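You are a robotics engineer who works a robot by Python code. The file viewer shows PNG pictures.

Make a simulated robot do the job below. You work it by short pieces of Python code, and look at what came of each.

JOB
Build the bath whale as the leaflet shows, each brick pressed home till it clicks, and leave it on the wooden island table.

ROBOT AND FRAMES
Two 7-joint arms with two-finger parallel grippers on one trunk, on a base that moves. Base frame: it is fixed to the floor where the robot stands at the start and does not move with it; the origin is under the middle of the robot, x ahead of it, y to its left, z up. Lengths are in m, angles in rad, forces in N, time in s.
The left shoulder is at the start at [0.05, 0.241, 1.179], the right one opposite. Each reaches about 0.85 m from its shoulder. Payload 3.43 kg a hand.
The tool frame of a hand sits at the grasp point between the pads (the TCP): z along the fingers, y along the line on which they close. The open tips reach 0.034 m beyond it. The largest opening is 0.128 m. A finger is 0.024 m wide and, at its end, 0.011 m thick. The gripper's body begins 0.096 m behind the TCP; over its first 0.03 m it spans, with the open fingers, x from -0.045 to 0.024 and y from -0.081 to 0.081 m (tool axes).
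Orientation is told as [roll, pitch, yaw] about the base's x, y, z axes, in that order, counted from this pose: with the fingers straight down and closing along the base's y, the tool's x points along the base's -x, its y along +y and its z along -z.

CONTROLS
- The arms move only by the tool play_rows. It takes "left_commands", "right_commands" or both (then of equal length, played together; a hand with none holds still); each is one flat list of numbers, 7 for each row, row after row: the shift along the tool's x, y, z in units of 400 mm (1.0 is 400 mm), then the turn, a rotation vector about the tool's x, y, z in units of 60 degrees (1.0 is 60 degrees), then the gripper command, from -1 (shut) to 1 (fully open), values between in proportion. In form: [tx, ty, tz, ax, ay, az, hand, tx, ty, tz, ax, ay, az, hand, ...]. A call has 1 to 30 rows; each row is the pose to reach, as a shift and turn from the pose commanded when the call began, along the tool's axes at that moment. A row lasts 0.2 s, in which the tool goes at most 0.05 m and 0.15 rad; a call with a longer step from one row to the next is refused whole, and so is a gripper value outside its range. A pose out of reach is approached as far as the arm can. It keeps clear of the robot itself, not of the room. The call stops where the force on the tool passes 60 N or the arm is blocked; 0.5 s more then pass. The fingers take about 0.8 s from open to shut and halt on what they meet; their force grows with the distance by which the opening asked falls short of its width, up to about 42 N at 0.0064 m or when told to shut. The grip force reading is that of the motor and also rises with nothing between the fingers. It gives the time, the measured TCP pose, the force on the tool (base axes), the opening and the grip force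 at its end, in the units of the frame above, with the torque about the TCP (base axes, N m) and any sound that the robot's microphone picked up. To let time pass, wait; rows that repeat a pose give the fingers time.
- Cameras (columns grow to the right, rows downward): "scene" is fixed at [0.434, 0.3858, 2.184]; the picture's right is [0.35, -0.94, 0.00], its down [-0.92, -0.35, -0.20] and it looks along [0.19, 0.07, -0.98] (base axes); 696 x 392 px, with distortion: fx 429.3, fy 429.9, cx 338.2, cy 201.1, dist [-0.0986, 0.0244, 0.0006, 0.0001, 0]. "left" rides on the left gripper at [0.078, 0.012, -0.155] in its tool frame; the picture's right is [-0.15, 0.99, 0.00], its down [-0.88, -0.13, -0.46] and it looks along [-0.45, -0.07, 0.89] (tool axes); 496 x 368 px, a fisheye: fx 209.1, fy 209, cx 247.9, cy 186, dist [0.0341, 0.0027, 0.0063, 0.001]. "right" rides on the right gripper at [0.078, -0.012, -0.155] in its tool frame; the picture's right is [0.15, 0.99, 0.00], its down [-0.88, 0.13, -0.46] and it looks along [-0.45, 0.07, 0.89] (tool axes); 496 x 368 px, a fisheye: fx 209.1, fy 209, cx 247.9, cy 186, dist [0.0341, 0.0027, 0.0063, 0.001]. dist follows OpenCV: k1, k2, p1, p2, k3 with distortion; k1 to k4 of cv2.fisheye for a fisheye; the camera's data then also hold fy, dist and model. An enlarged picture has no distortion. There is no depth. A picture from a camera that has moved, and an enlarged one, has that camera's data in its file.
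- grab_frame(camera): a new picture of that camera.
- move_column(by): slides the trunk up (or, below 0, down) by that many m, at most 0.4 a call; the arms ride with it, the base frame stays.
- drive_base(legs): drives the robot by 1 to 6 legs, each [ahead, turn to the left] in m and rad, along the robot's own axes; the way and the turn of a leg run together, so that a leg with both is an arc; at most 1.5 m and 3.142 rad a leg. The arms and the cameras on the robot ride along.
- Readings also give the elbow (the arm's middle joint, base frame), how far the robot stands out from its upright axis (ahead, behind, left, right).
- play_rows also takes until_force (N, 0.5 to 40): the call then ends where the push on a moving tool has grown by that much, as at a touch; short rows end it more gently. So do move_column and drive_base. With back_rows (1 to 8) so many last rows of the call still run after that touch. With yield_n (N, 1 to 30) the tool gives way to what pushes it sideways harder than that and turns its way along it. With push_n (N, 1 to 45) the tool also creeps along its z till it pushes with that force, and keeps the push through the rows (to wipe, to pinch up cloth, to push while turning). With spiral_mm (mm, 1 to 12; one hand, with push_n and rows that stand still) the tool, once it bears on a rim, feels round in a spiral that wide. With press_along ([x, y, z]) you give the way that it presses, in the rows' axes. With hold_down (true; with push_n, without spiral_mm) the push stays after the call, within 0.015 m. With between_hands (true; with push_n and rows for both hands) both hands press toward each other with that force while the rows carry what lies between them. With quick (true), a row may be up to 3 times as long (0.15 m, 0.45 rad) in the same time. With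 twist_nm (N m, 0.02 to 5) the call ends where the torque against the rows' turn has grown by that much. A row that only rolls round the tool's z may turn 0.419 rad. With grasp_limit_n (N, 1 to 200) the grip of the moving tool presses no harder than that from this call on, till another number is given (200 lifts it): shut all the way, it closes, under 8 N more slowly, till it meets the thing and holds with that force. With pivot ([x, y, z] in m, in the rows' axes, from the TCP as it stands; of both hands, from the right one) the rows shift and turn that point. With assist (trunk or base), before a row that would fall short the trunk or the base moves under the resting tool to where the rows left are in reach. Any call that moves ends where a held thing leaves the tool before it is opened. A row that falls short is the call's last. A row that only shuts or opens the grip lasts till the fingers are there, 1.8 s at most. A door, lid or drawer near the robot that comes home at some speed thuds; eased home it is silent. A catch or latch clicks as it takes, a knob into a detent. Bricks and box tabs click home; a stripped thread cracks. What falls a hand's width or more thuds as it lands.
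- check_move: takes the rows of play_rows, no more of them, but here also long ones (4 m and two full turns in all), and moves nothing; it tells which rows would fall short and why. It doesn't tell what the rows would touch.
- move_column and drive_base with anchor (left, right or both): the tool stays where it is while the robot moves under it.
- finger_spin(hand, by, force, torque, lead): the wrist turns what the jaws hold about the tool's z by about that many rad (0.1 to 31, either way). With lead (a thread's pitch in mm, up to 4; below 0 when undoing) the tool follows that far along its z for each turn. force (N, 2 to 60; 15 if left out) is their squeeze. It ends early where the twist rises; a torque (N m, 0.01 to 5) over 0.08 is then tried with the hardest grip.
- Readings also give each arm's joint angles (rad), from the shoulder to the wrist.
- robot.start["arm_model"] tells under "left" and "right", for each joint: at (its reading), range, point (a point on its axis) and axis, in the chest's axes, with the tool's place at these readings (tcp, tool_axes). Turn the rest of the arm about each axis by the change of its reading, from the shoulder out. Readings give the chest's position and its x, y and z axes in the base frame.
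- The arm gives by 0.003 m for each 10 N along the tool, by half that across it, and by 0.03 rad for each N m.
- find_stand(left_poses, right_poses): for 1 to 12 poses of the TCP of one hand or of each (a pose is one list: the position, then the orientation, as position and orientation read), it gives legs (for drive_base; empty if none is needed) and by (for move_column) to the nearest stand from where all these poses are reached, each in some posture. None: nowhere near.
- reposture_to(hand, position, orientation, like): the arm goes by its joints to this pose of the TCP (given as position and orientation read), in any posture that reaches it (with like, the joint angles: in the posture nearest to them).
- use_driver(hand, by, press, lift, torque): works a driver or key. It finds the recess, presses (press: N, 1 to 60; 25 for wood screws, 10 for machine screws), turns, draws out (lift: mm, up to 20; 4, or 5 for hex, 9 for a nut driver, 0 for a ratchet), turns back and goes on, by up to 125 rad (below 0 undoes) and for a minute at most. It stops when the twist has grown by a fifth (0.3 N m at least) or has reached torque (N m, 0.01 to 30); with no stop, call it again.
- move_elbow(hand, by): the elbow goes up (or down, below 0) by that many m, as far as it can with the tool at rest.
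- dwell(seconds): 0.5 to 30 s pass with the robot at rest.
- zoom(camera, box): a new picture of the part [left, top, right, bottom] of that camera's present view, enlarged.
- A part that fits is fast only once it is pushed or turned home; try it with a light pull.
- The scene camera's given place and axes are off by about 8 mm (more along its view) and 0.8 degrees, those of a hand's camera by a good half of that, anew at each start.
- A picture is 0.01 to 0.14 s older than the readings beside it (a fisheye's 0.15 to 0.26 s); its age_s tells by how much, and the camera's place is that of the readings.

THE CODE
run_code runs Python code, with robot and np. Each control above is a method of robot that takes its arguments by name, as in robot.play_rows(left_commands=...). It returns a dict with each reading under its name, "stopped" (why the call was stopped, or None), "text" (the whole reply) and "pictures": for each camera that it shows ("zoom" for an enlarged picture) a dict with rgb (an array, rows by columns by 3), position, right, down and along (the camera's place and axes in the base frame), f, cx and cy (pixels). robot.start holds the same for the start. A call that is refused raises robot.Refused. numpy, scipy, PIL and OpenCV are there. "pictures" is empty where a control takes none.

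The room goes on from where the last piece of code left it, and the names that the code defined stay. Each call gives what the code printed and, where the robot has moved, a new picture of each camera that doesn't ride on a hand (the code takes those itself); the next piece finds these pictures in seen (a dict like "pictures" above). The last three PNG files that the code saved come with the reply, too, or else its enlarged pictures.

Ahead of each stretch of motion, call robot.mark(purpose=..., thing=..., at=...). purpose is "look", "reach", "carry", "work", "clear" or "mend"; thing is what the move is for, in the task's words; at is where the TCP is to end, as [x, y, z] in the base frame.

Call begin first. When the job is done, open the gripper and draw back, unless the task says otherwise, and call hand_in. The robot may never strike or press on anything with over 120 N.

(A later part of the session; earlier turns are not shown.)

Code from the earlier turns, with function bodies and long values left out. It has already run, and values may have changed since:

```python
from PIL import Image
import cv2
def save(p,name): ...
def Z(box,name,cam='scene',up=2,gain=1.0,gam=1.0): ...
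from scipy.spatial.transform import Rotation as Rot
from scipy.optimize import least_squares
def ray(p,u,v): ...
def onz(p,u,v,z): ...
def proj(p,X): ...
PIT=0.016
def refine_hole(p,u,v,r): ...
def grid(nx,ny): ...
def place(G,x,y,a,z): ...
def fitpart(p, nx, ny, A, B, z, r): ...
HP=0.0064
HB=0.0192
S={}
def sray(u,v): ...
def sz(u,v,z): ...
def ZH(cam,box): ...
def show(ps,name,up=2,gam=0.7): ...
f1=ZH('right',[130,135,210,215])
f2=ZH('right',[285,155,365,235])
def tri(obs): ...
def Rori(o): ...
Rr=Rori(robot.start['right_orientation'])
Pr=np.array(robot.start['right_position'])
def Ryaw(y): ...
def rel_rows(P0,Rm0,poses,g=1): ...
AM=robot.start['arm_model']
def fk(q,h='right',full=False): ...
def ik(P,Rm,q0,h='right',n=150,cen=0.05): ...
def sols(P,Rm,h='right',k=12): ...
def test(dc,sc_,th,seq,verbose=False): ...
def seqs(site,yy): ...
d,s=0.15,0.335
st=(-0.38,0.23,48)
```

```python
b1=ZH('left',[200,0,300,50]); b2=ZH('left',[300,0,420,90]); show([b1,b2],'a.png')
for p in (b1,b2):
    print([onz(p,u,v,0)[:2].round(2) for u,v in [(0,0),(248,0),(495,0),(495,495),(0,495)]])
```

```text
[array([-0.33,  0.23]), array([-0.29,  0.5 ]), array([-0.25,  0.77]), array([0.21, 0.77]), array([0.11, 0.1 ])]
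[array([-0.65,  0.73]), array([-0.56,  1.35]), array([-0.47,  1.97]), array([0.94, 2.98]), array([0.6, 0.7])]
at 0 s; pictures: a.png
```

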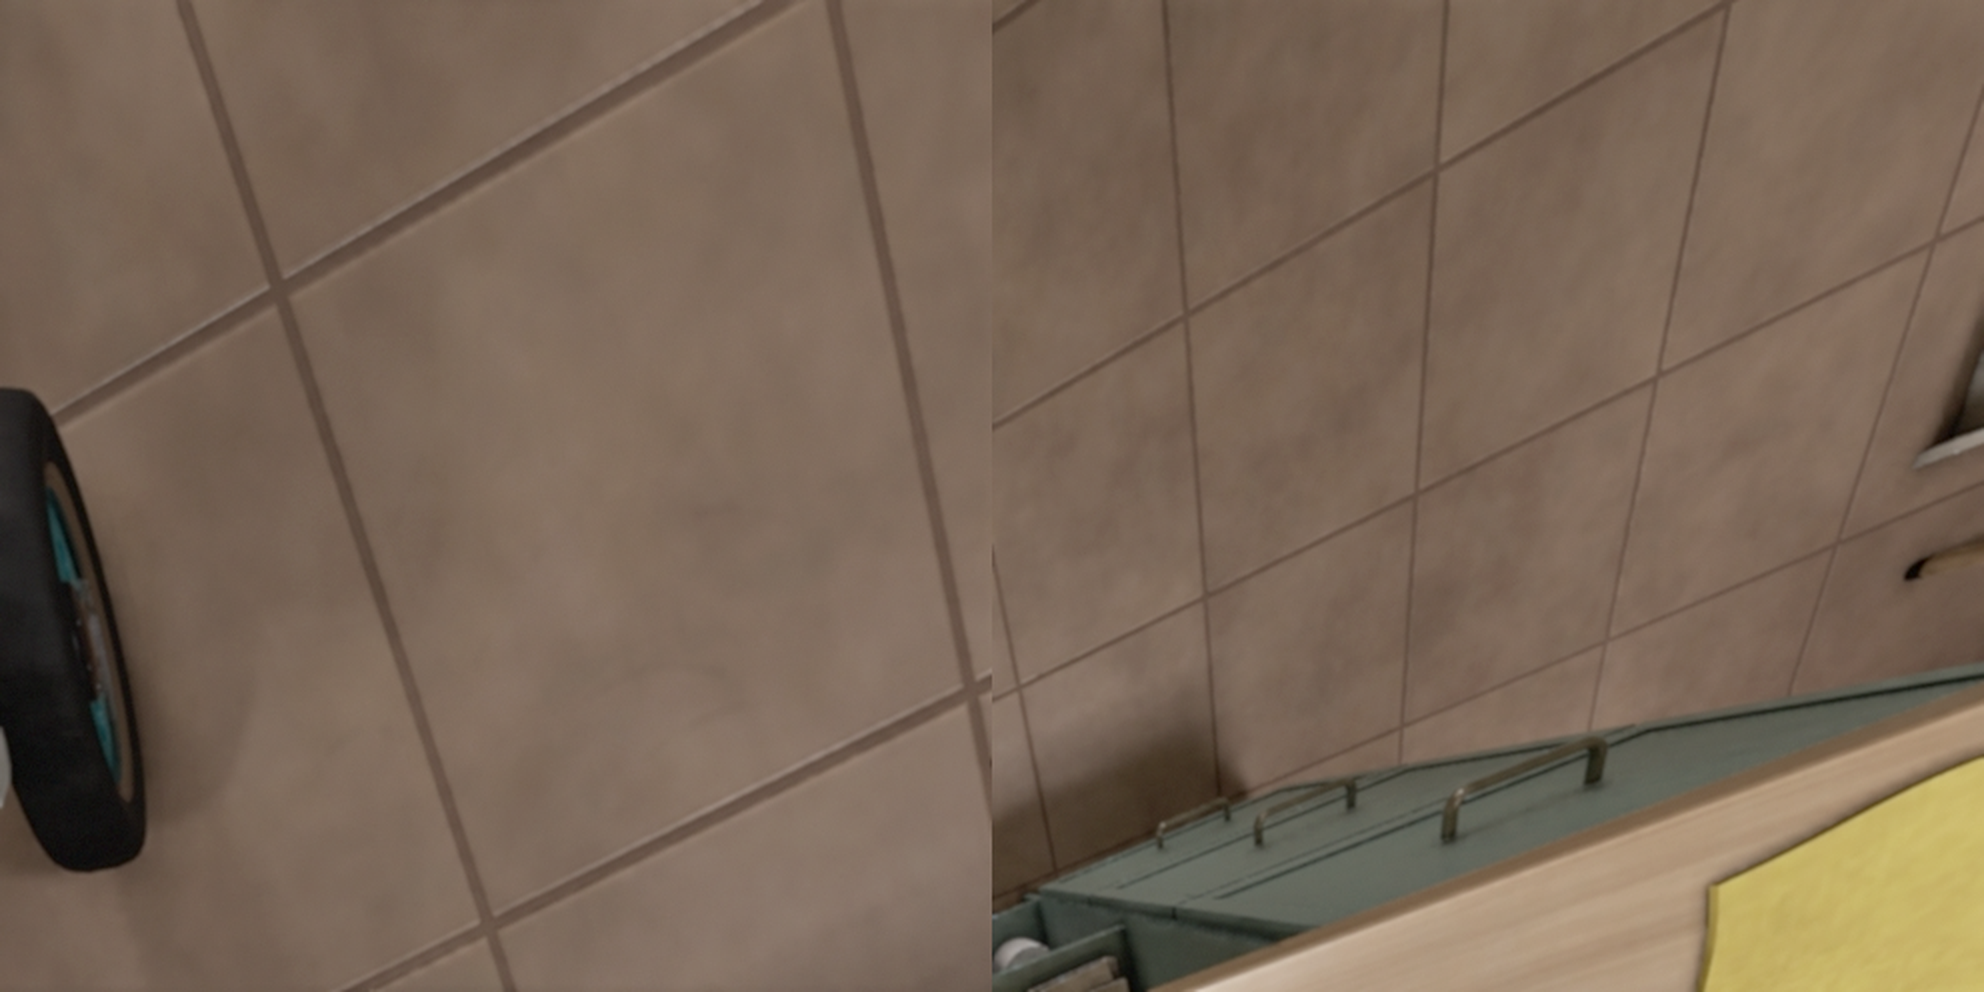

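```python
robot.mark(purpose='reach',thing='the bricks in the tray on the island table',at=[0.722,0.539,1.097])
r=robot.drive_base(legs=[[0.0,1.133],[0.29,0.0]])
print(r['text'])
last=r
g=robot.grab_frame(camera='right'); show([g['pictures']['right']],'a.png')
```

```text
clock: 5.0
left_position: [-0.0971, 0.746, 1.1005]
left_orientation: [0.0, -0.001, 1.159]
left_ft_force: [-0.1, 0.2, -1.0]
left_torque: [0.05, 0.0, -0.03]
left_grip_width: 0.1279
left_gripper_force: 0.1
left_joint angles: [-0.105, 2.094, 0.295, 1.93, 2.115, -1.538, 0.457]
left_elbow: [-0.318, 0.5382, 1.3348]
right_position: [0.7056, 0.5504, 1.0975]
right_orientation: [-0.001, 0.001, 1.158]
right_ft_force: [0.0, 0.0, -0.1]
right_torque: [0.02, -0.04, 0.0]
right_grip_width: 0.128
right_gripper_force: 0.0
right_joint angles: [-0.675, 2.363, 0.534, 1.271, 2.227, -1.487, 0.14]
right_elbow: [0.6103, 0.2671, 1.3471]
trunk travel left (down, up): [-0.35, 0.051]
robot x, y, heading: [0.1108, 0.2561, 1.159]
stands out: [0.549, 0.28, 0.58, 0.522]
chest position: [0.1136, 0.258, 1.1778]
chest axes: [[0.4013, 0.916, 0.0007], [-0.916, 0.4013, 0.0], [-0.0003, -0.0006, 1.0]]
at 5 s; pictures: scene, a.png
```

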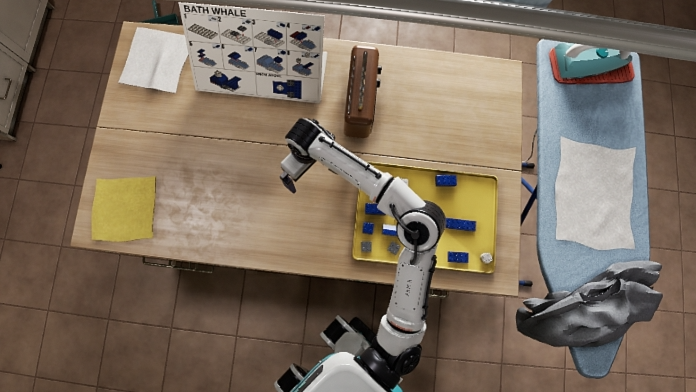

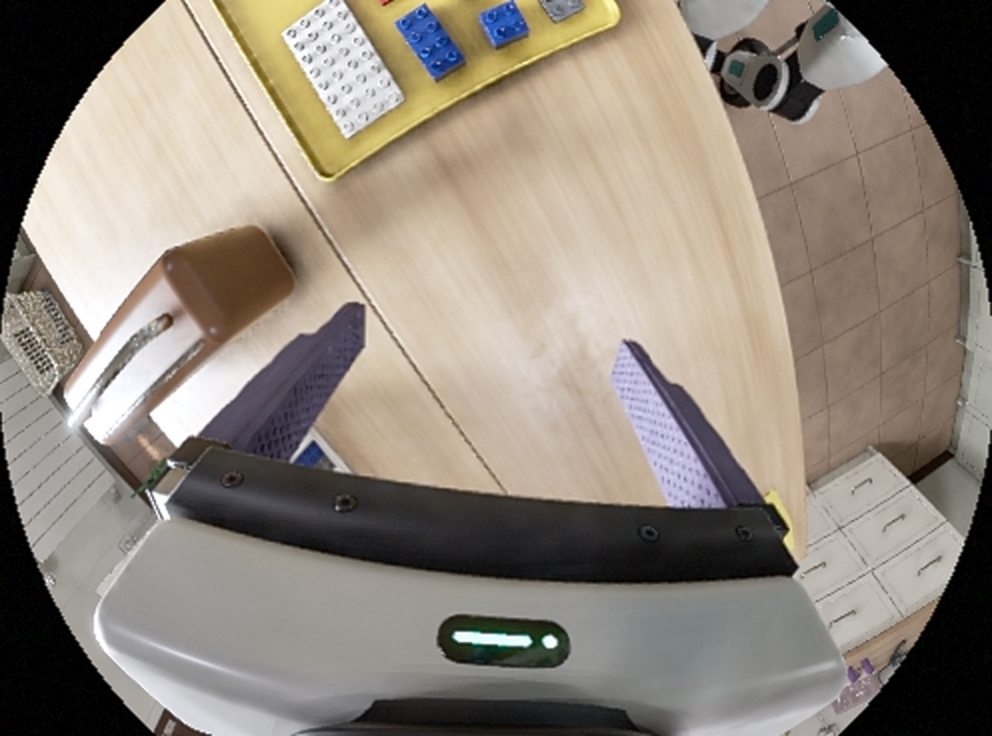

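```python
FK_=np.array([[209.1,0,247.9],[0,209.0,186.0],[0,0,1]]); FD_=np.array([0.0341,0.0027,0.0063,0.001])
def tcp(r): return np.array(r['right_position']),Rori(r['right_orientation'])
def camR(p):
    M=np.array([p['right'],p['down'],p['along']]).T
    u,_,vt=np.linalg.svd(M); return u@vt
def shot(Xc,half):
    # Xc: point in camera frame; half: half size in m
    Xc=np.array(Xc,float)
    u,v=cv2.fisheye.projectPoints(Xc.reshape(1,1,3),np.zeros(3),np.zeros(3),FK_,FD_)[0][0,0]
    h=max(18,half/np.linalg.norm(Xc)*209)
    box=[max(0,int(u-h)),max(0,int(v-h)),min(496,int(u+h)+1),min(368,int(v+h)+1)]
    r=robot.zoom(camera='right',box=box); return r['pictures']['zoom']
def pc(p,Xc):
    Xc=np.atleast_2d(Xc); return np.c_[p['cx']+p['f']*Xc[:,0]/Xc[:,2],p['cy']+p['f']*Xc[:,1]/Xc[:,2]]
def mk(R,t):
    M=np.eye(4);M[:3,:3]=R;M[:3,3]=t;return M
def ap(M,X): return np.atleast_2d(X)@M[:3,:3].T+M[:3,3]
inv=np.linalg.inv
def Rz(a): return Rot.from_euler('z',a).as_matrix()
def WC(p): return mk(camR(p),p['position'])
RES=0.0001
def rectify(p,Tcp,c,half,res=RES):
    n=int(round(half/res)); a=np.arange(-n,n+1)*res
    xx,yy=np.meshgrid(a,a)
    X=np.c_[xx.ravel()+c[0],yy.ravel()+c[1],np.full(xx.size,c[2])]
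    uv=pc(p,ap(Tcp,X)).astype(np.float32)
    return cv2.remap(p['rgb'].astype(np.float32),uv[:,0].reshape(xx.shape),uv[:,1].reshape(xx.shape),cv2.INTER_CUBIC,borderMode=cv2.BORDER_REPLICATE)
print({k:v for k,v in g['pictures']['right'].items() if k!='rgb'})
print(g.keys())
pg=g['pictures']['right']
Pt,Rt=tcp(last)
print(inv(mk(Rt,Pt))@WC(pg))
Tw=mk(Rz(S['white'][2]),[*S['white'][:2],0.875])
Tcp=inv(WC(pg))@Tw
w0=shot(Tcp[:3,3],0.08); print(w0['f'])
im=rectify(w0,Tcp,[0,0,0],0.08,0.0002); Image.fromarray(np.clip(im,0,255).astype(np.uint8)).save('a.png')
show([w0],'b.png')
```

```text
{'position': array([0.6867, 0.4744, 1.2526]), 'right': array([-0.9644,  0.2647,  0.0005]), 'down': array([0.2357, 0.8578, 0.4568]), 'along': array([ 0.1205,  0.4406, -0.8895]), 'f': 209.1, 'cx': 247.9, 'cy': 186.0, 'fy': 209.0, 'dist': array([0.0341, 0.0027, 0.0063, 0.001 ]), 'model': 'fisheye', 'age_s': 0.226}
dict_keys(['stopped', 'text', 'taken', 'pictures'])
[[ 0.1444 -0.8798 -0.4528  0.0774]
 [ 0.9895  0.1278  0.0673 -0.0133]
 [-0.0013 -0.4578  0.889  -0.155 ]
 [ 0.      0.      0.      1.    ]]
627.7
at 5 s; pictures: a.png, b.png
```

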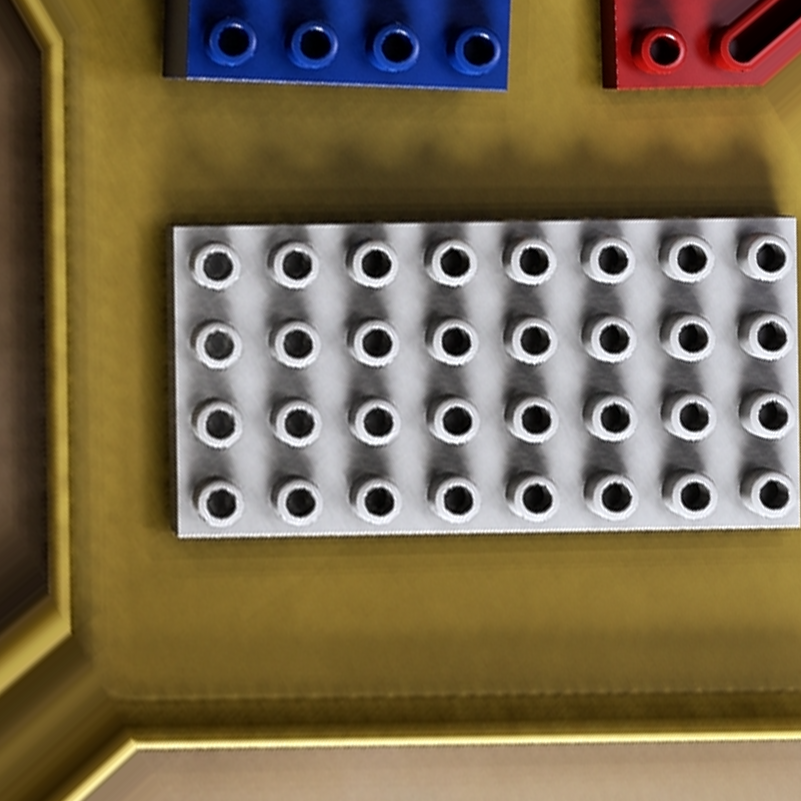

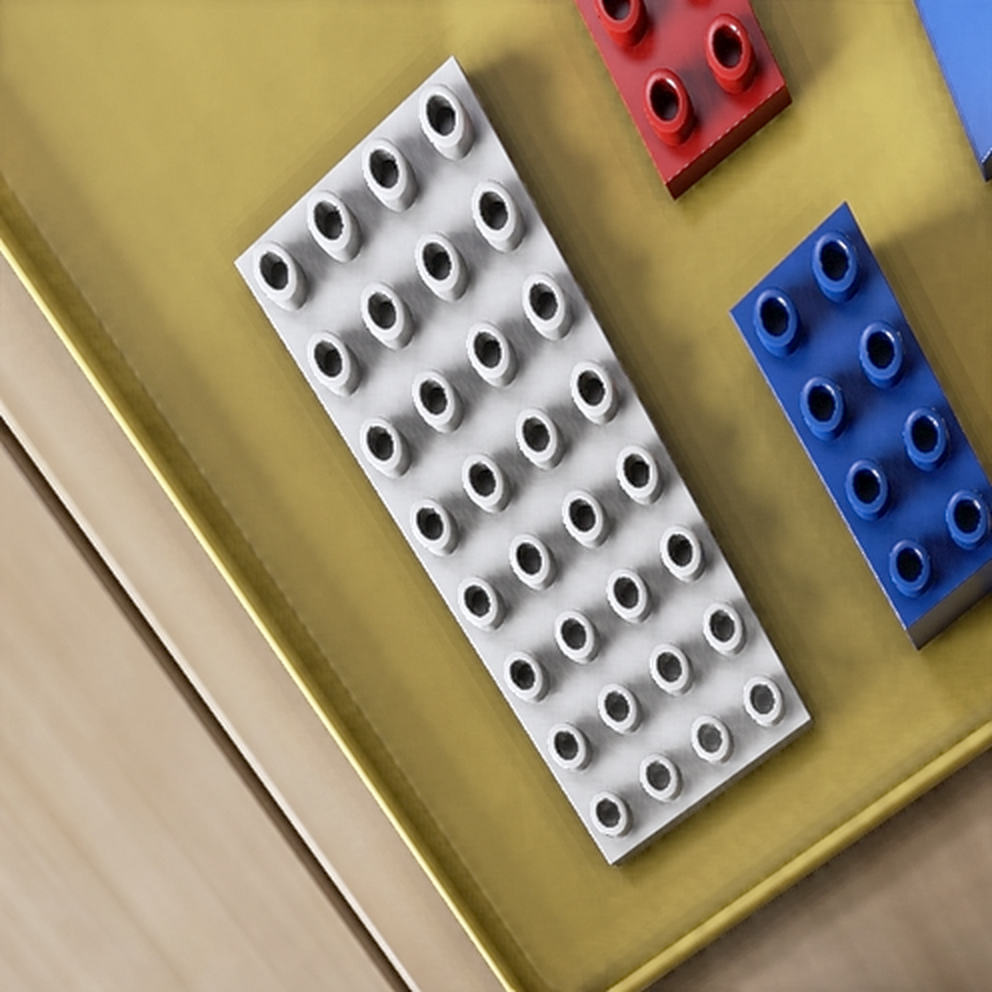

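```python
RIN=0.00285; ROUT=0.0047
def ringresp(im,res):
    L=np.sqrt(np.clip(im.max(axis=2),0,255)+4)
    L=cv2.GaussianBlur(L,(0,0),max(0.6,0.00012/res))
    gx=cv2.Sobel(L,cv2.CV_32F,1,0,ksize=3)/8/(res*1000); gy=cv2.Sobel(L,cv2.CV_32F,0,1,ksize=3)/8/(res*1000)
    m=np.sqrt(gx**2+gy**2); gx=gx/(m+2.0); gy=gy/(m+2.0)
    n=int(0.0036/res)+1; a=np.arange(-n,n+1)*res; xx,yy=np.meshgrid(a,a); rr=np.hypot(xx,yy)+1e-9
    w=np.exp(-0.5*((rr-RIN)/max(0.00015,res*0.8))**2); w/=w.sum()
    return cv2.filter2D(gx,-1,(w*xx/rr).astype(np.float32))+cv2.filter2D(gy,-1,(w*yy/rr).astype(np.float32))
def peak(Rp,lim):
    n=Rp.shape[0]//2; sub=Rp[n-lim:n+lim+1,n-lim:n+lim+1]
    i,j=np.unravel_index(sub.argmax(),sub.shape); i+=n-lim; j+=n-lim
    def q(a,b,c):
        d=a-2*b+c; return 0 if d>=0 else np.clip(0.5*(a-c)/d,-1,1)
    return j-n+q(Rp[i,j-1],Rp[i,j],Rp[i,j+1]),i-n+q(Rp[i-1,j],Rp[i,j],Rp[i+1,j]),Rp[i,j]
def G3(nx,ny,z=0): return np.c_[grid(nx,ny),np.full(nx*ny,z)]
def coarse(p,Tcp,X,rng_=0.007,angs=(0,)):
    # X: studs in part frame; searches a shift in the part's plane
    best=None; res=0.0003
    for a in angs:
        Ta=Tcp@mk(Rz(np.radians(a)),[0,0,0]); tot=0; n=int(rng_/res)
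        for z in np.unique(X[:,2]):
            Xs=X[X[:,2]==z]; c=np.r_[(Xs[:,:2].min(0)+Xs[:,:2].max(0))/2,z]
            half=np.abs(Xs-c).max()+rng_+0.005
            Rp=ringresp(rectify(p,Ta,c,half,res),res); Rp=cv2.dilate(np.clip(Rp,0,1),np.ones((3,3))); m=Rp.shape[0]//2
            for x in Xs:
                j,i=(np.round((x-c)[:2]/res).astype(int)+m); tot=tot+Rp[i-n:i+n+1,j-n:j+n+1]
        i,j=np.unravel_index(tot.argmax(),tot.shape)
        if best is None or tot[i,j]>best[0]: best=(tot[i,j],Ta@mk(np.eye(3),[(j-n)*res,(i-n)*res,0]))
    return best[1]
def find(p,Tcp,X,lim=0.0012):
    uv=[];sc_=[]
    for x in X:
        Rp=ringresp(rectify(p,Tcp,x,0.004+lim),RES); dx,dy,s=peak(Rp,int(lim/RES))
        u=pc(p,ap(Tcp,x+[dx*RES,dy*RES,0]))[0]
        if not(8<u[0]<p['rgb'].shape[1]-8 and 8<u[1]<p['rgb'].shape[0]-8): s=0
        uv.append(u); sc_.append(s)
    return np.array(uv),np.array(sc_)
def solve(p,T0,X,uv,up=None,tilt_sd=None,prior=None):
    def Tq(q): return T0@mk(Rot.from_rotvec(q[3:]).as_matrix(),q[:3])
    def f(q):
        T_=Tq(q); e=((pc(p,ap(T_,X))-uv)/0.25).ravel()
        if up is not None: e=np.r_[e,np.cross(T_[:3,2],up)/tilt_sd]
        if prior is not None: e=np.r_[e,prior(T_)]
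        return e
    s=least_squares(f,np.zeros(6),x_scale=[1e-3]*3+[1e-2]*3,loss='soft_l1',f_scale=2)
    T_=Tq(s.x); return T_,np.linalg.norm(pc(p,ap(T_,X))-uv,axis=1)
def fit(p,Tcp,X,rng_=0.007,angs=(0,),up=None,tilt_sd=0.002,thr=0.4,prior=None):
    if rng_: Tcp=coarse(p,Tcp,X,rng_,angs)
    for lim in (0.002,0.001,0.0006):
        uv,s=find(p,Tcp,X,lim); ok=s>thr
        if ok.sum()<2: print('few studs',s.round(2)); return Tcp,dict(X=X,uv=uv,ok=ok,s=s,rms=9,p=p,T=Tcp)
        Tcp,e=solve(p,Tcp,X[ok],uv[ok],up,tilt_sd,prior)
        bad=e>max(1.2,3*np.median(e))
        if bad.any() and (~bad).sum()>=3:
            ok[np.where(ok)[0][bad]]=False; Tcp,e=solve(p,Tcp,X[ok],uv[ok],up,tilt_sd,prior)
    return Tcp,dict(X=X,uv=uv,ok=ok,s=s,rms=np.sqrt(np.mean(e**2)),p=p,T=Tcp)
def overlay(infos,name,extra=None,up=2):
    tiles={}
    for I in infos:
        p=I['p']
        if id(p) not in tiles:
            tiles[id(p)]=np.ascontiguousarray(cv2.resize((255*(p['rgb']/255.)**0.7).astype(np.uint8),None,fx=up,fy=up,interpolation=cv2.INTER_CUBIC))
        im=tiles[id(p)]; th=np.linspace(0,2*np.pi,24)
        for x,ok in zip(I['X'],I['ok']):
            c=pc(p,ap(I['T'],x+np.c_[np.cos(th),np.sin(th),0*th]*RIN))
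            cv2.polylines(im,[np.round(((c+.5)*up-.5)*16).astype(np.int32)],True,(0,255,0) if ok else (255,0,255),1,cv2.LINE_AA,4)
        for seg in I.get('lines',[]):
            c=pc(p,ap(I['T'],seg)); cv2.polylines(im,[np.round(((c+.5)*up-.5)*16).astype(np.int32)],False,(255,60,0),1,cv2.LINE_AA,4)
    ims=list(tiles.values()); h=max(i.shape[0] for i in ims)
    Image.fromarray(np.hstack([np.pad(i,((0,h-i.shape[0]),(0,0),(0,0))) for i in ims])).save(name)
def ypr(M): 
    e=Rot.from_matrix(M[:3,:3]).as_euler('xyz',degrees=True); return 'pos %s rpy %s'%((M[:3,3]*1000).round(2),e.round(2))
T1,I1=fit(w0,Tcp@mk(np.eye(3),[0.0185,-0.004,0]),G3(8,4),angs=(-2,-1,0,1,2))
print(I1['rms'],I1['ok'].sum(),I1['s'].round(2)); print(ypr(WC(w0)@T1))
# heights from the plate's corners
cs=np.array([(455,56),(234,263),(611,865),(812,718)],float); cs=(cs-.5)/2
for sgn in ([(1,-1),(1,1),(-1,1),(-1,-1)],):
    f=least_squares(lambda q:(pc(w0,ap(T1,np.array([[a*q[0],b*q[1],-q[2]] for a,b in sgn])))-cs).ravel(),[0.064,0.032,0.004]); print(f.x,f.fun)
overlay([I1],'a.png')
views=[(I1,last)]
```

```text
0.06519706528639918 32 [0.83 0.81 0.82 0.84 0.83 0.84 0.84 0.85 0.86 0.86 0.86 0.86 0.85 0.86 0.87 0.86 0.86 0.85 0.85 0.85 0.84 0.85 0.85 0.85 0.85 0.85 0.85 0.85 0.85 0.84 0.84
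 0.85]
pos [790.19 332.96 871.13] rpy [ -0.09   0.33 -76.45]
[0.0638 0.0319 0.0049] [-0.3198 -0.11    0.227   0.3431 -0.435   0.3044 -0.2311  0.3138]
at 5 s; pictures: a.png
```

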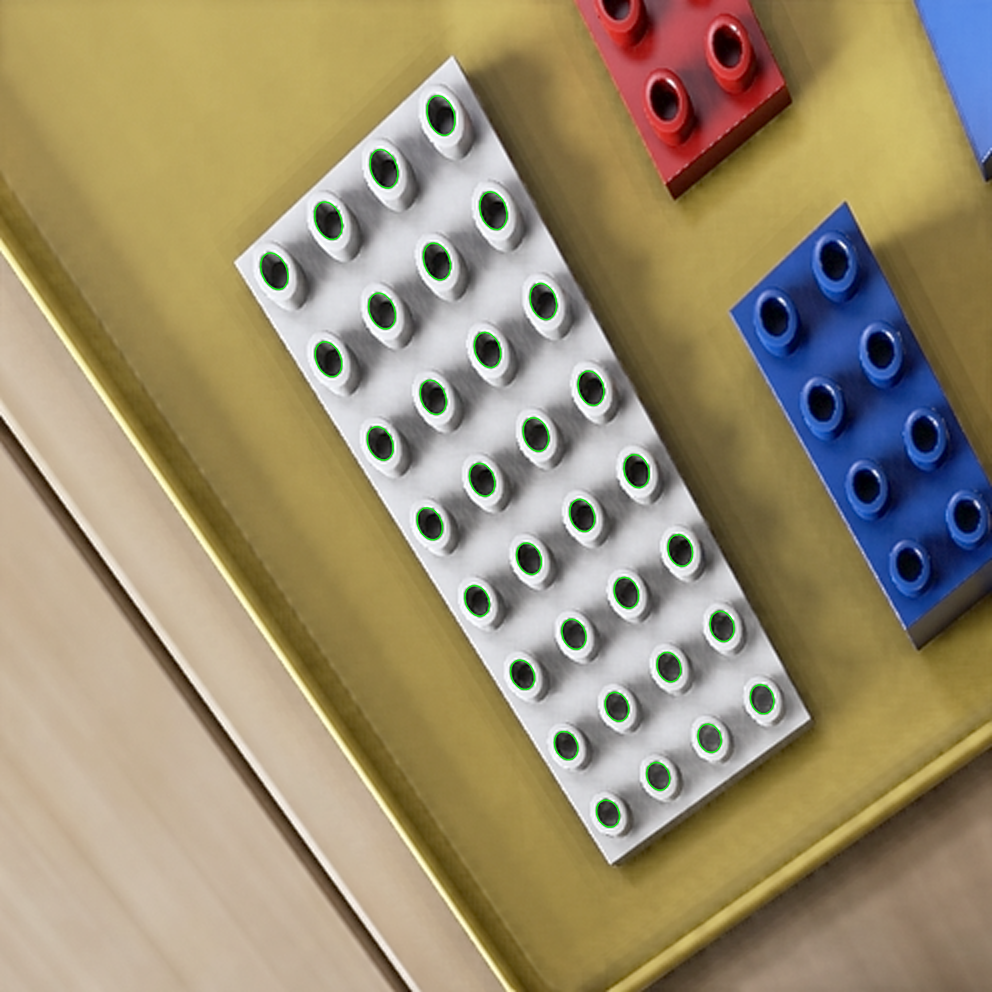

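```python
def gv(w): return float(np.clip(w/0.064-1,-1,1))
def yaw_of(Rm): 
    return np.arctan2(-Rm[1,0],-Rm[0,0])
def wrap(a): return (a+np.pi)%(2*np.pi)-np.pi
def curve(W,rad=0.04):
    W=[np.array(w,float) for w in W]; out=[W[0]]
    for i in range(1,len(W)-1):
        a,b,c=W[i-1],W[i],W[i+1]; la=np.linalg.norm((b-a)[:3]); lc=np.linalg.norm((c-b)[:3])
        fa=min(0.5 if i>1 else 0.7,rad/max(la,1e-6)); fc=min(0.5 if i<len(W)-2 else 0.7,rad/max(lc,1e-6))
        p0=b+(a-b)*fa; p2=b+(c-b)*fc
        out+=list(np.linspace(out[-1],p0,20))[1:]
        out+=[(1-t)**2*p0+2*t*(1-t)*b+t*t*p2 for t in np.linspace(0,1,20)[1:]]
    out+=list(np.linspace(out[-1],W[-1],20))[1:]
    return np.array(out)
def plan(Tcur,W,g0,v=0.042,w=0.135,rad=0.04,Rend=None,hold=0):
    # W: waypoints [x,y,z,yaw,grip value]; the tool ends upright (or at Rend)
    P0=Tcur[:3,3];Rm0=Tcur[:3,:3]; y0=yaw_of(Rm0)
    C=curve([[*P0,y0,g0]]+list(W),rad)
    ds=np.maximum(np.linalg.norm(np.diff(C[:,:3],axis=0),axis=1)/v,np.abs(np.diff(C[:,3]))/w)+1e-6
    s=np.r_[0,np.cumsum(ds)]; L=s[-1]
    n=int(np.ceil(L+2.0)); n=max(n,2)
    sp=np.minimum(1,np.minimum((np.arange(n)+0.8)/2.2,(n-np.arange(n)-0.4)/2.4)); 
    while sp.sum()<L:
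        n+=1; sp=np.minimum(1,np.minimum((np.arange(n)+0.8)/2.2,(n-np.arange(n)-0.4)/2.4))
    ss=np.cumsum(sp)/sp.sum()*L
    e0=Rot.from_matrix(Ryaw(y0).T@Rm0).as_rotvec(); e1=np.zeros(3) if Rend is None else Rot.from_matrix(Ryaw(C[-1,3]).T@Rend).as_rotvec()
    rows=[]
    for x in list(ss)+[L]*hold:
        c=[np.interp(x,s,C[:,k]) for k in range(5)]; f=x/L
        Rm=Ryaw(c[3])@Rot.from_rotvec(e0*(1-f)+e1*f).as_matrix()
        rows+=rel_rows(P0,Rm0,[(c[:3],Rm)],float(np.clip(c[4],-1,1)))
    return rows
def brief(r):
    keys=['clock','right_position','right_orientation','right_ft_force','right_torque','right_grip_width','right_gripper_force']
    print(' | '.join('%s %s'%(k.replace('right_',''),r.get(k)) for k in keys),'| stopped:',r['stopped'])
    skip=('left_','right_','clock','trunk','robot x','stands','chest')
    for ln in r['text'].split('\n'):
        if not ln.startswith(skip): print('   >',ln)
def play(rows,check=True,**kw):
    global last,GR
    if check:
        c=robot.check_move(right_commands=rows)['text']
        if 'every row is in reach' not in c: raise RuntimeError(c)
    r=robot.play_rows(right_commands=rows,**kw); last=r; GR=rows[-1]; brief(r); return r
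def Tread(r=None):
    P,Rm=tcp(r or last); return mk(Rm,P)
GR=1.0
Tw=WC(w0)@T1; psi=np.radians(103.55)
robot.mark(purpose='reach',thing='white base plate',at=[0.790,0.333,0.896])
rows=plan(Tread(),[[0.785,0.345,0.99,psi-0.05,gv(0.085)],[0.790,0.333,0.94,psi,gv(0.082)]],GR,rad=0.06)
print(len(rows)//7); r=play(rows)
print(r['right_joint angles'],r['chest position'])
```

```text
9
clock 7.5 | position [0.7886, 0.3347, 0.9384] | orientation [0.001, -0.003, 1.806] | ft_force [0.1, 0.6, -0.3] | torque [0.0, -0.03, -0.02] | grip_width 0.0876 | gripper_force 0.0 | stopped: None
   > right joints allow a turn about the tool's z of: [3.665, -2.269]
[-0.239, 1.3, 0.503, 1.613, 1.312, -1.824, -0.74] [0.1141, 0.2591, 1.1787]
at 7 s; pictures: scene
```

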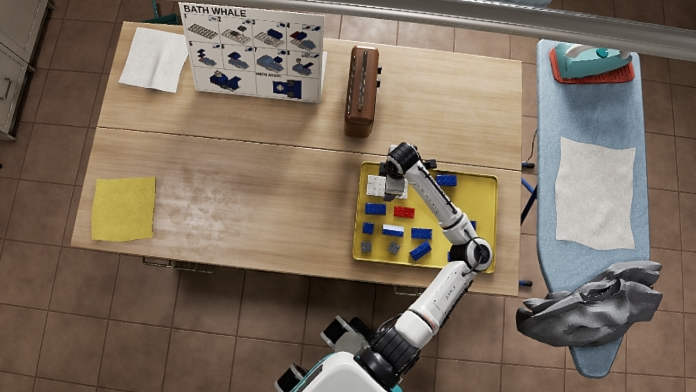

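```python
pg=robot.grab_frame(camera='right')['pictures']['right']
Tcp=inv(WC(pg))@Tw
w1=shot(Tcp[:3,3],0.075)
T2,I2=fit(w1,Tcp,G3(8,4),angs=(-1,0,1))
print(I2['rms'],I2['ok'].sum(),ypr(WC(w1)@T2)); print(inv(Tread())@WC(w1))
views.append((I2,last))
overlay([I2],'a.png')
Mnom=inv(Tread())@WC(w1)
fa=shot(ap(inv(Mnom),[-0.004,-0.041,0.034])[0],0.02); fb=shot(ap(inv(Mnom),[-0.004,0.041,0.034])[0],0.02)
show([fa,fb],'b.png',gam=0.5)
```

```text
0.07749116182156598 32 pos [789.41 334.89 870.76] rpy [ -0.31   0.04 -76.33]
[[ 0.147  -0.8798 -0.4521  0.0795]
 [ 0.9891  0.1315  0.0657 -0.0112]
 [ 0.0016 -0.4568  0.8896 -0.155 ]
 [ 0.      0.      0.      1.    ]]
at 7 s; pictures: a.png, b.png
```

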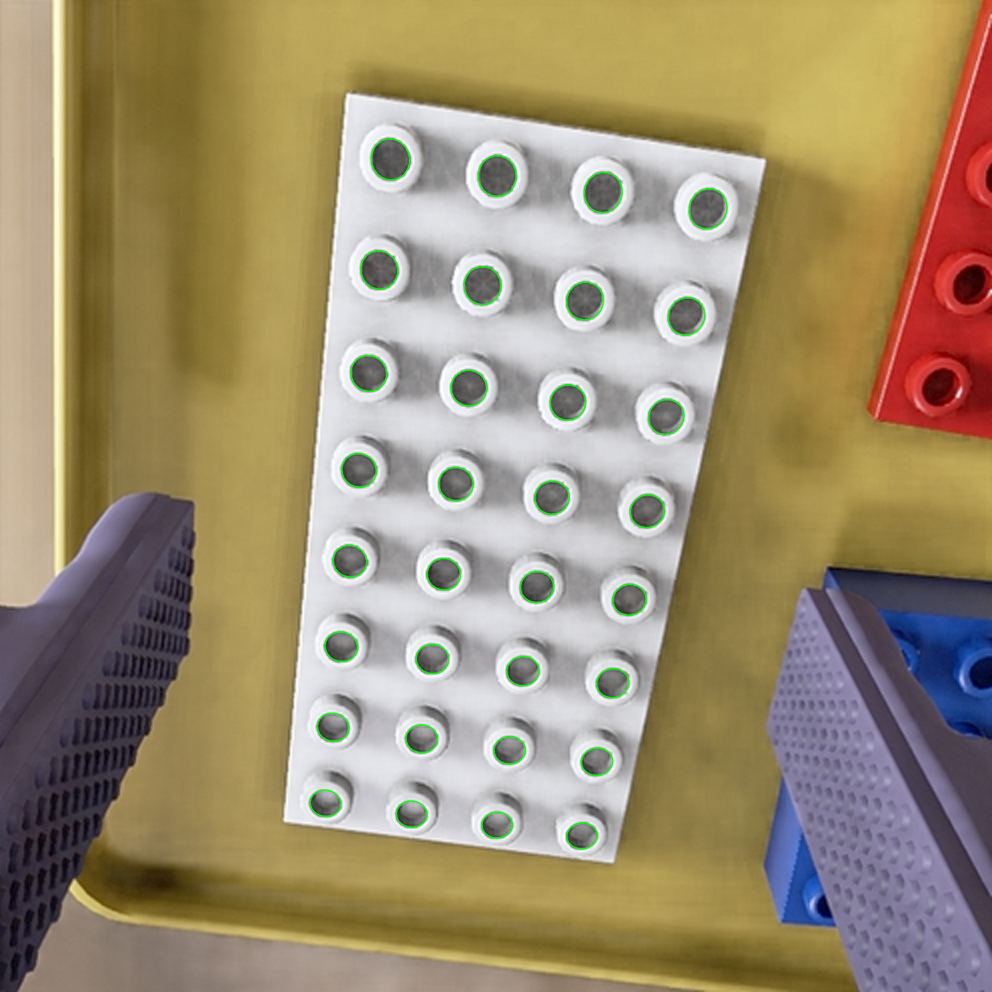

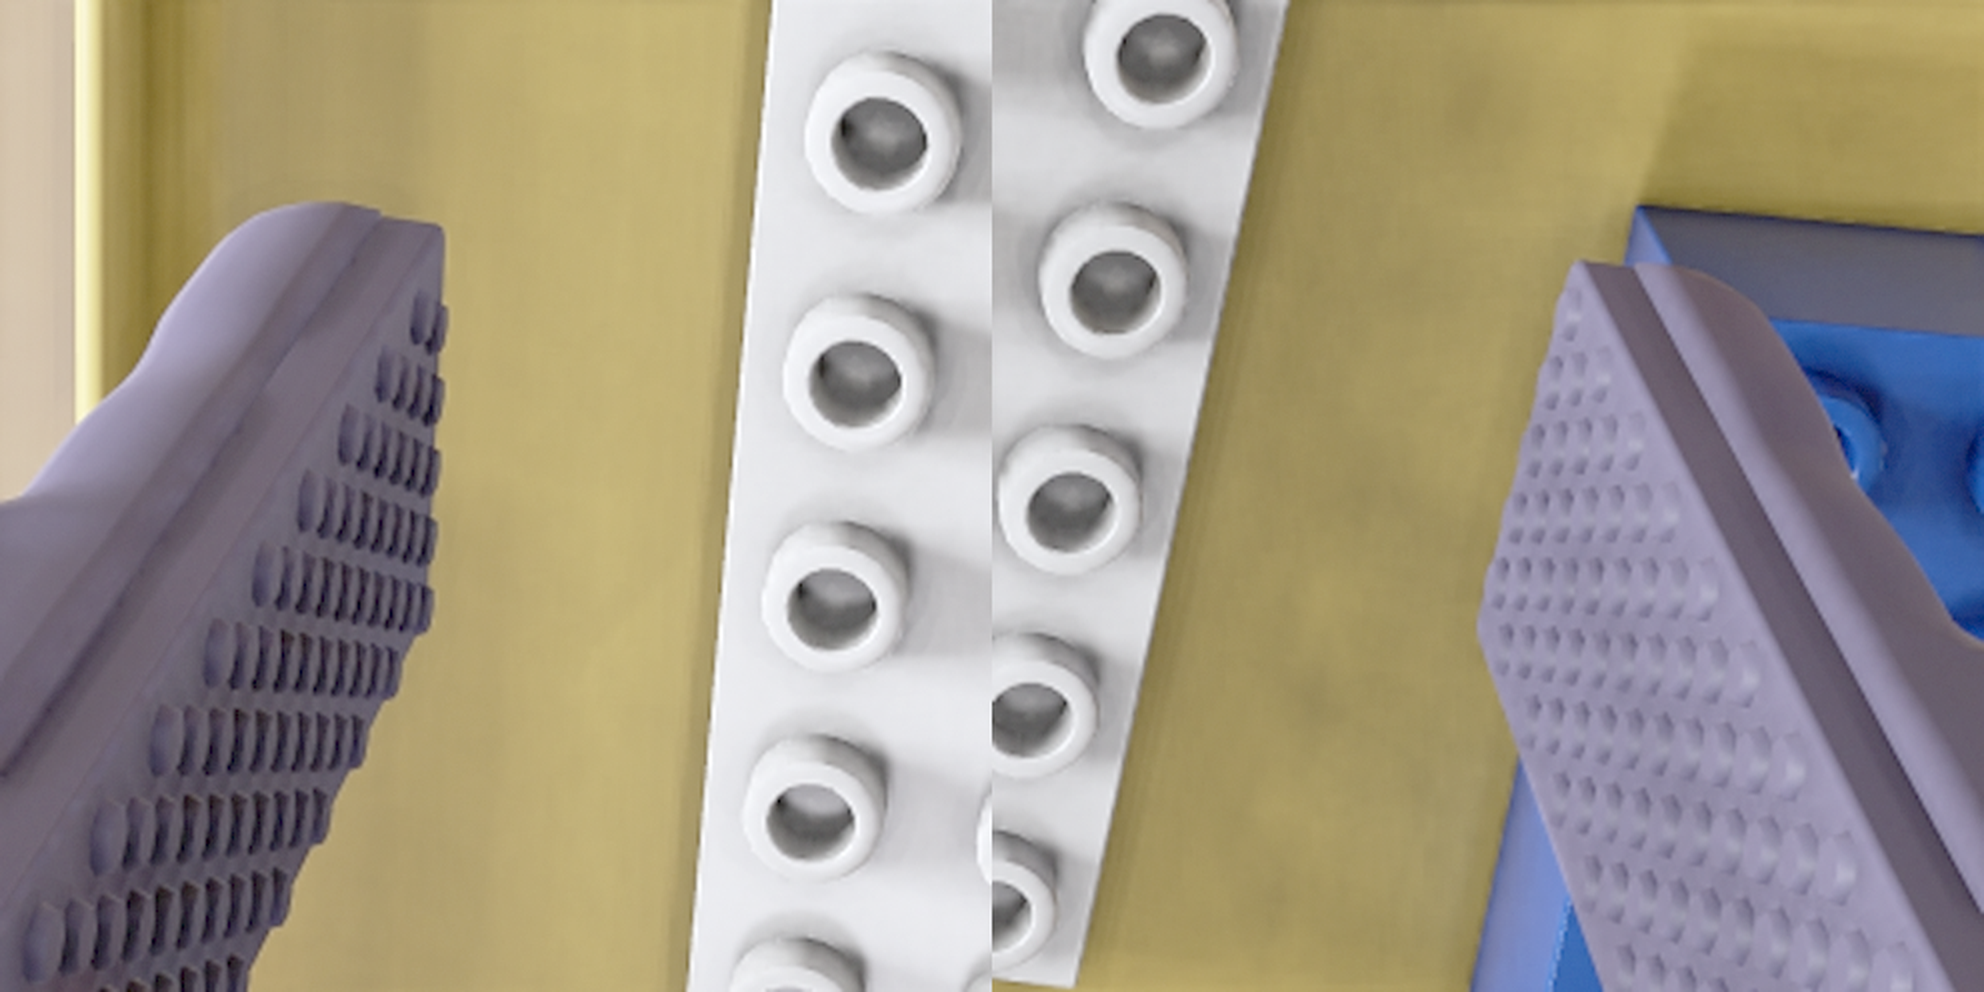

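```python
Ms=[inv(mk(Rr,Pr))@WC(f1),inv(Tread(views[0][1]))@WC(w0),inv(Tread())@WC(w1)]
Mgiven=mk(Rot.from_matrix([m[:3,:3] for m in Ms]).mean().as_matrix(),[0.078,-0.012,-0.155])
print(Mgiven)
for I,r_ in views:
    upc=I['T'][:3,2]; print('up in tool by plate',Mgiven[:3,:3]@upc,' by picture pose',Mgiven[:3,:3]@camR(I['p']).T@[0,0,1],' by reading',Tread(r_)[:3,:3].T@[0,0,1])
tips=[(f1,685,260,1,-1),(f1,686,497,-1,-1),(f2,1282-992,212,1,1),(f2,1214-992,427,-1,1),(fa,442,228,1,-1),(fa,428,630,-1,-1),(fb,1578-992,262,1,1),(fb,1478-992,622,-1,1)]
def res(q):
    M=mk(Rot.from_rotvec(q[3:6]).as_matrix()@Mgiven[:3,:3],Mgiven[:3,3]+q[:3]); e=[]
    for k,(p,u,v,a,b) in enumerate(tips):
        X=ap(inv(M),[a*q[7],b*(0.064 if k<4 else q[6]),0.034]); e+=list((pc(p,X)[0]-[(u-.5)/2,(v-.5)/2])/(p['f']*0.001))
    for I,r_ in views:
        e+=list((M[:3,:3]@I['T'][:3,2]-Tread(r_)[:3,:3].T@[0,0,1])[:2]/0.001)
    e+=list(q[:3]/0.004)
    return np.array(e)
s_=least_squares(res,[0,0,0,0,0,0,0.042,0.012]); print(s_.x,s_.fun.round(1))
q=s_.x; MT=mk(Rot.from_rotvec(q[3:6]).as_matrix()@Mgiven[:3,:3],Mgiven[:3,3]+q[:3])
print('plate in tool',ypr(MT@T2))
print(robot.grab_frame(camera='right')['text'], last['right_grip_width'])
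# brick heights
def worldguess(k,z): 
    d=Tw[:2,3]-S['white'][:2]; a=np.radians(-0.8); c=S['white'][:2]
    xy=Rz(a)[:2,:2]@(S[k][:2]-c)+Tw[:2,3]
    return mk(Rz(S[k][2]+a),[*xy,z])
Ta=inv(WC(w1))@worldguess('red',0.871); pr_=shot(Ta[:3,3],0.05); Tr,Ir=fit(pr_,Ta,G3(4,2),up=T2[:3,2]); print('red vs white',ypr(inv(T2)@Tr),Ir['rms'])
Ta=inv(WC(w1))@worldguess('slope1',0.884); ps_=shot(Ta[:3,3],0.05); Ts,Is=fit(ps_,Ta,G3(4,1),up=T2[:3,2]); print('slope vs white',ypr(inv(T2)@Ts),Is['rms'])
def boxlines(nx,ny,h,hs=0.0045):
    a,b=nx*PIT/2-0.0001,ny*PIT/2-0.0001; c=np.array([[a,b],[a,-b],[-a,-b],[-a,b],[a,b]])
    return [np.c_[c,np.full(5,-hs)],np.c_[c,np.full(5,-hs-h)]]
Ir['lines']=boxlines(4,2,HP); Is['lines']=[l+[0,0.008,0] for l in boxlines(4,2,HB)]
overlay([Ir,Is],'a.png')
```

```text
[[ 0.1461 -0.8798 -0.4522  0.078 ]
 [ 0.9893  0.1303  0.0662 -0.012 ]
 [ 0.0007 -0.4571  0.8894 -0.155 ]
 [ 0.      0.      0.      1.    ]]
up in tool by plate [ 0.0041 -0.0035 -1.    ]  by picture pose [ 0.0005  0.0012 -1.    ]  by reading [ 0.001 -0.001 -1.   ]
up in tool by plate [-0.0022 -0.0053 -1.    ]  by picture pose [-0.0029  0.     -1.    ]  by reading [-0.003  0.001 -1.   ]
[ 0.0019  0.0031 -0.0002  0.0043  0.0019  0.0043  0.0439  0.0116] [ 0.1  0.8  0.  -0.3 -0.  -1.1  0.4  0.4  0.5  0.8 -0.5 -2.  -0.7 -0.8  0.4  2.2  1.2  1.8 -1.1 -2.   0.5  0.8 -0. ]
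plate in tool pos [ 1.    0.27 67.61] rpy [179.94   0.24   0.11]
taken 0.0876
red vs white pos [ 58.84 -74.61   0.25] rpy [ 0.01 -0.01 -0.93] 0.0656556497818097
slope vs white pos [  27.6  -144.46   12.45] rpy [ 0.    0.   -1.79] 0.02468282817571544
at 7 s; pictures: a.png
```

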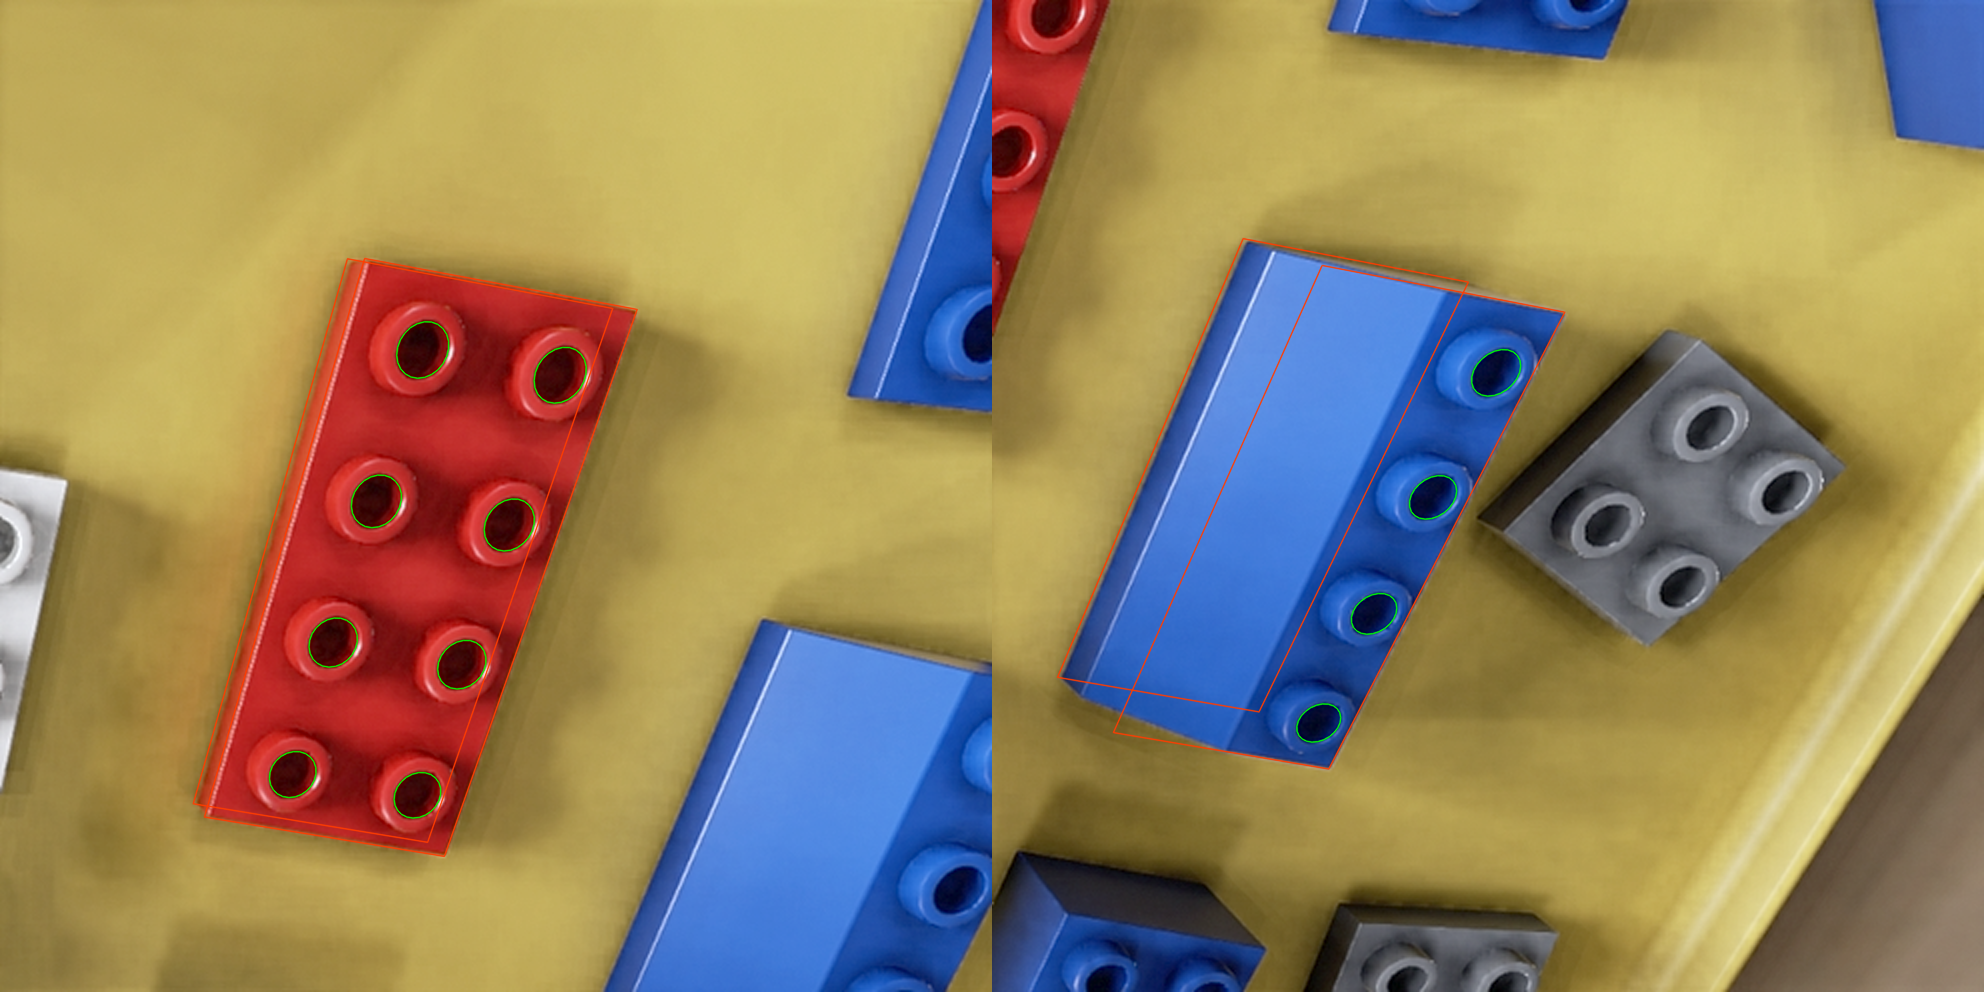

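```python
def lin(d,n,g,rot=(0,0,0),ease=True):
    t=np.arange(1,n+1)/n
    if ease: t=0.5-0.5*np.cos(np.pi*t)
    return [float(x) for f in t for x in [*(np.array(d)*f/0.4),*(np.array(rot)*f/(np.pi/3)),g]]
Tt=MT@T2
rows=lin([Tt[0,3],Tt[1,3],0.039],4,gv(0.078),rot=[0,0.003,0.002])
r=play(rows)
p=shot(ap(inv(MT),[0,0,0.029])[0],0.06)
T3,I3=fit(p,inv(MT)@mk(np.eye(3),[-Tt[0,3],-Tt[1,3],-0.039])@Tt,G3(8,4)); print(ypr(MT@T3),I3['rms'],I3['ok'].sum())
r=play(lin([0,0,0.008],6,gv(0.078),ease=False),until_force=2.0)
p=shot(ap(inv(MT),[0,0,0.024])[0],0.06)
T4,I4=fit(p,inv(MT)@mk(np.eye(3),[0,0,-0.005])@MT@T3,G3(8,4)); print(ypr(MT@T4),I4['rms'],I4['ok'].sum())
overlay([I3,I4],'a.png')
```

```text
clock 8.8 | position [0.7885, 0.334, 0.8987] | orientation [0.001, 0.005, 1.805] | ft_force [-0.2, -0.4, 1.4] | torque [0.01, 0.0, -0.01] | grip_width 0.0778 | gripper_force 0.0 | stopped: None
   > right joints allow a turn about the tool's z of: [3.84, -2.269]
pos [ 0.1   0.74 28.37] rpy [-179.94   -0.33    0.12] 0.1718718493963641 32
clock 10.1 | position [0.7899, 0.3326, 0.8986] | orientation [0.001, 0.005, 1.807] | ft_force [-0.6, -0.5, 1.3] | torque [-0.02, -0.01, -0.02] | grip_width 0.0778 | gripper_force 0.0 | stopped: stopped in row 4 (right hand): the force on the tool changed by as much as was asked; the commanded pose now lies on the row's line, as far along as the tool got
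   > right joints allow a turn about the tool's z of: [3.84, -2.269]
   > stopped in row 4 (right hand): the force on the tool changed by as much as was asked; the commanded pose now lies on the row's line, as far along as the tool got
pos [-1.57  1.92 27.22] rpy [-179.97   -0.35    0.14] 0.18155417646677283 32
at 10 s; pictures: scene, a.png
```

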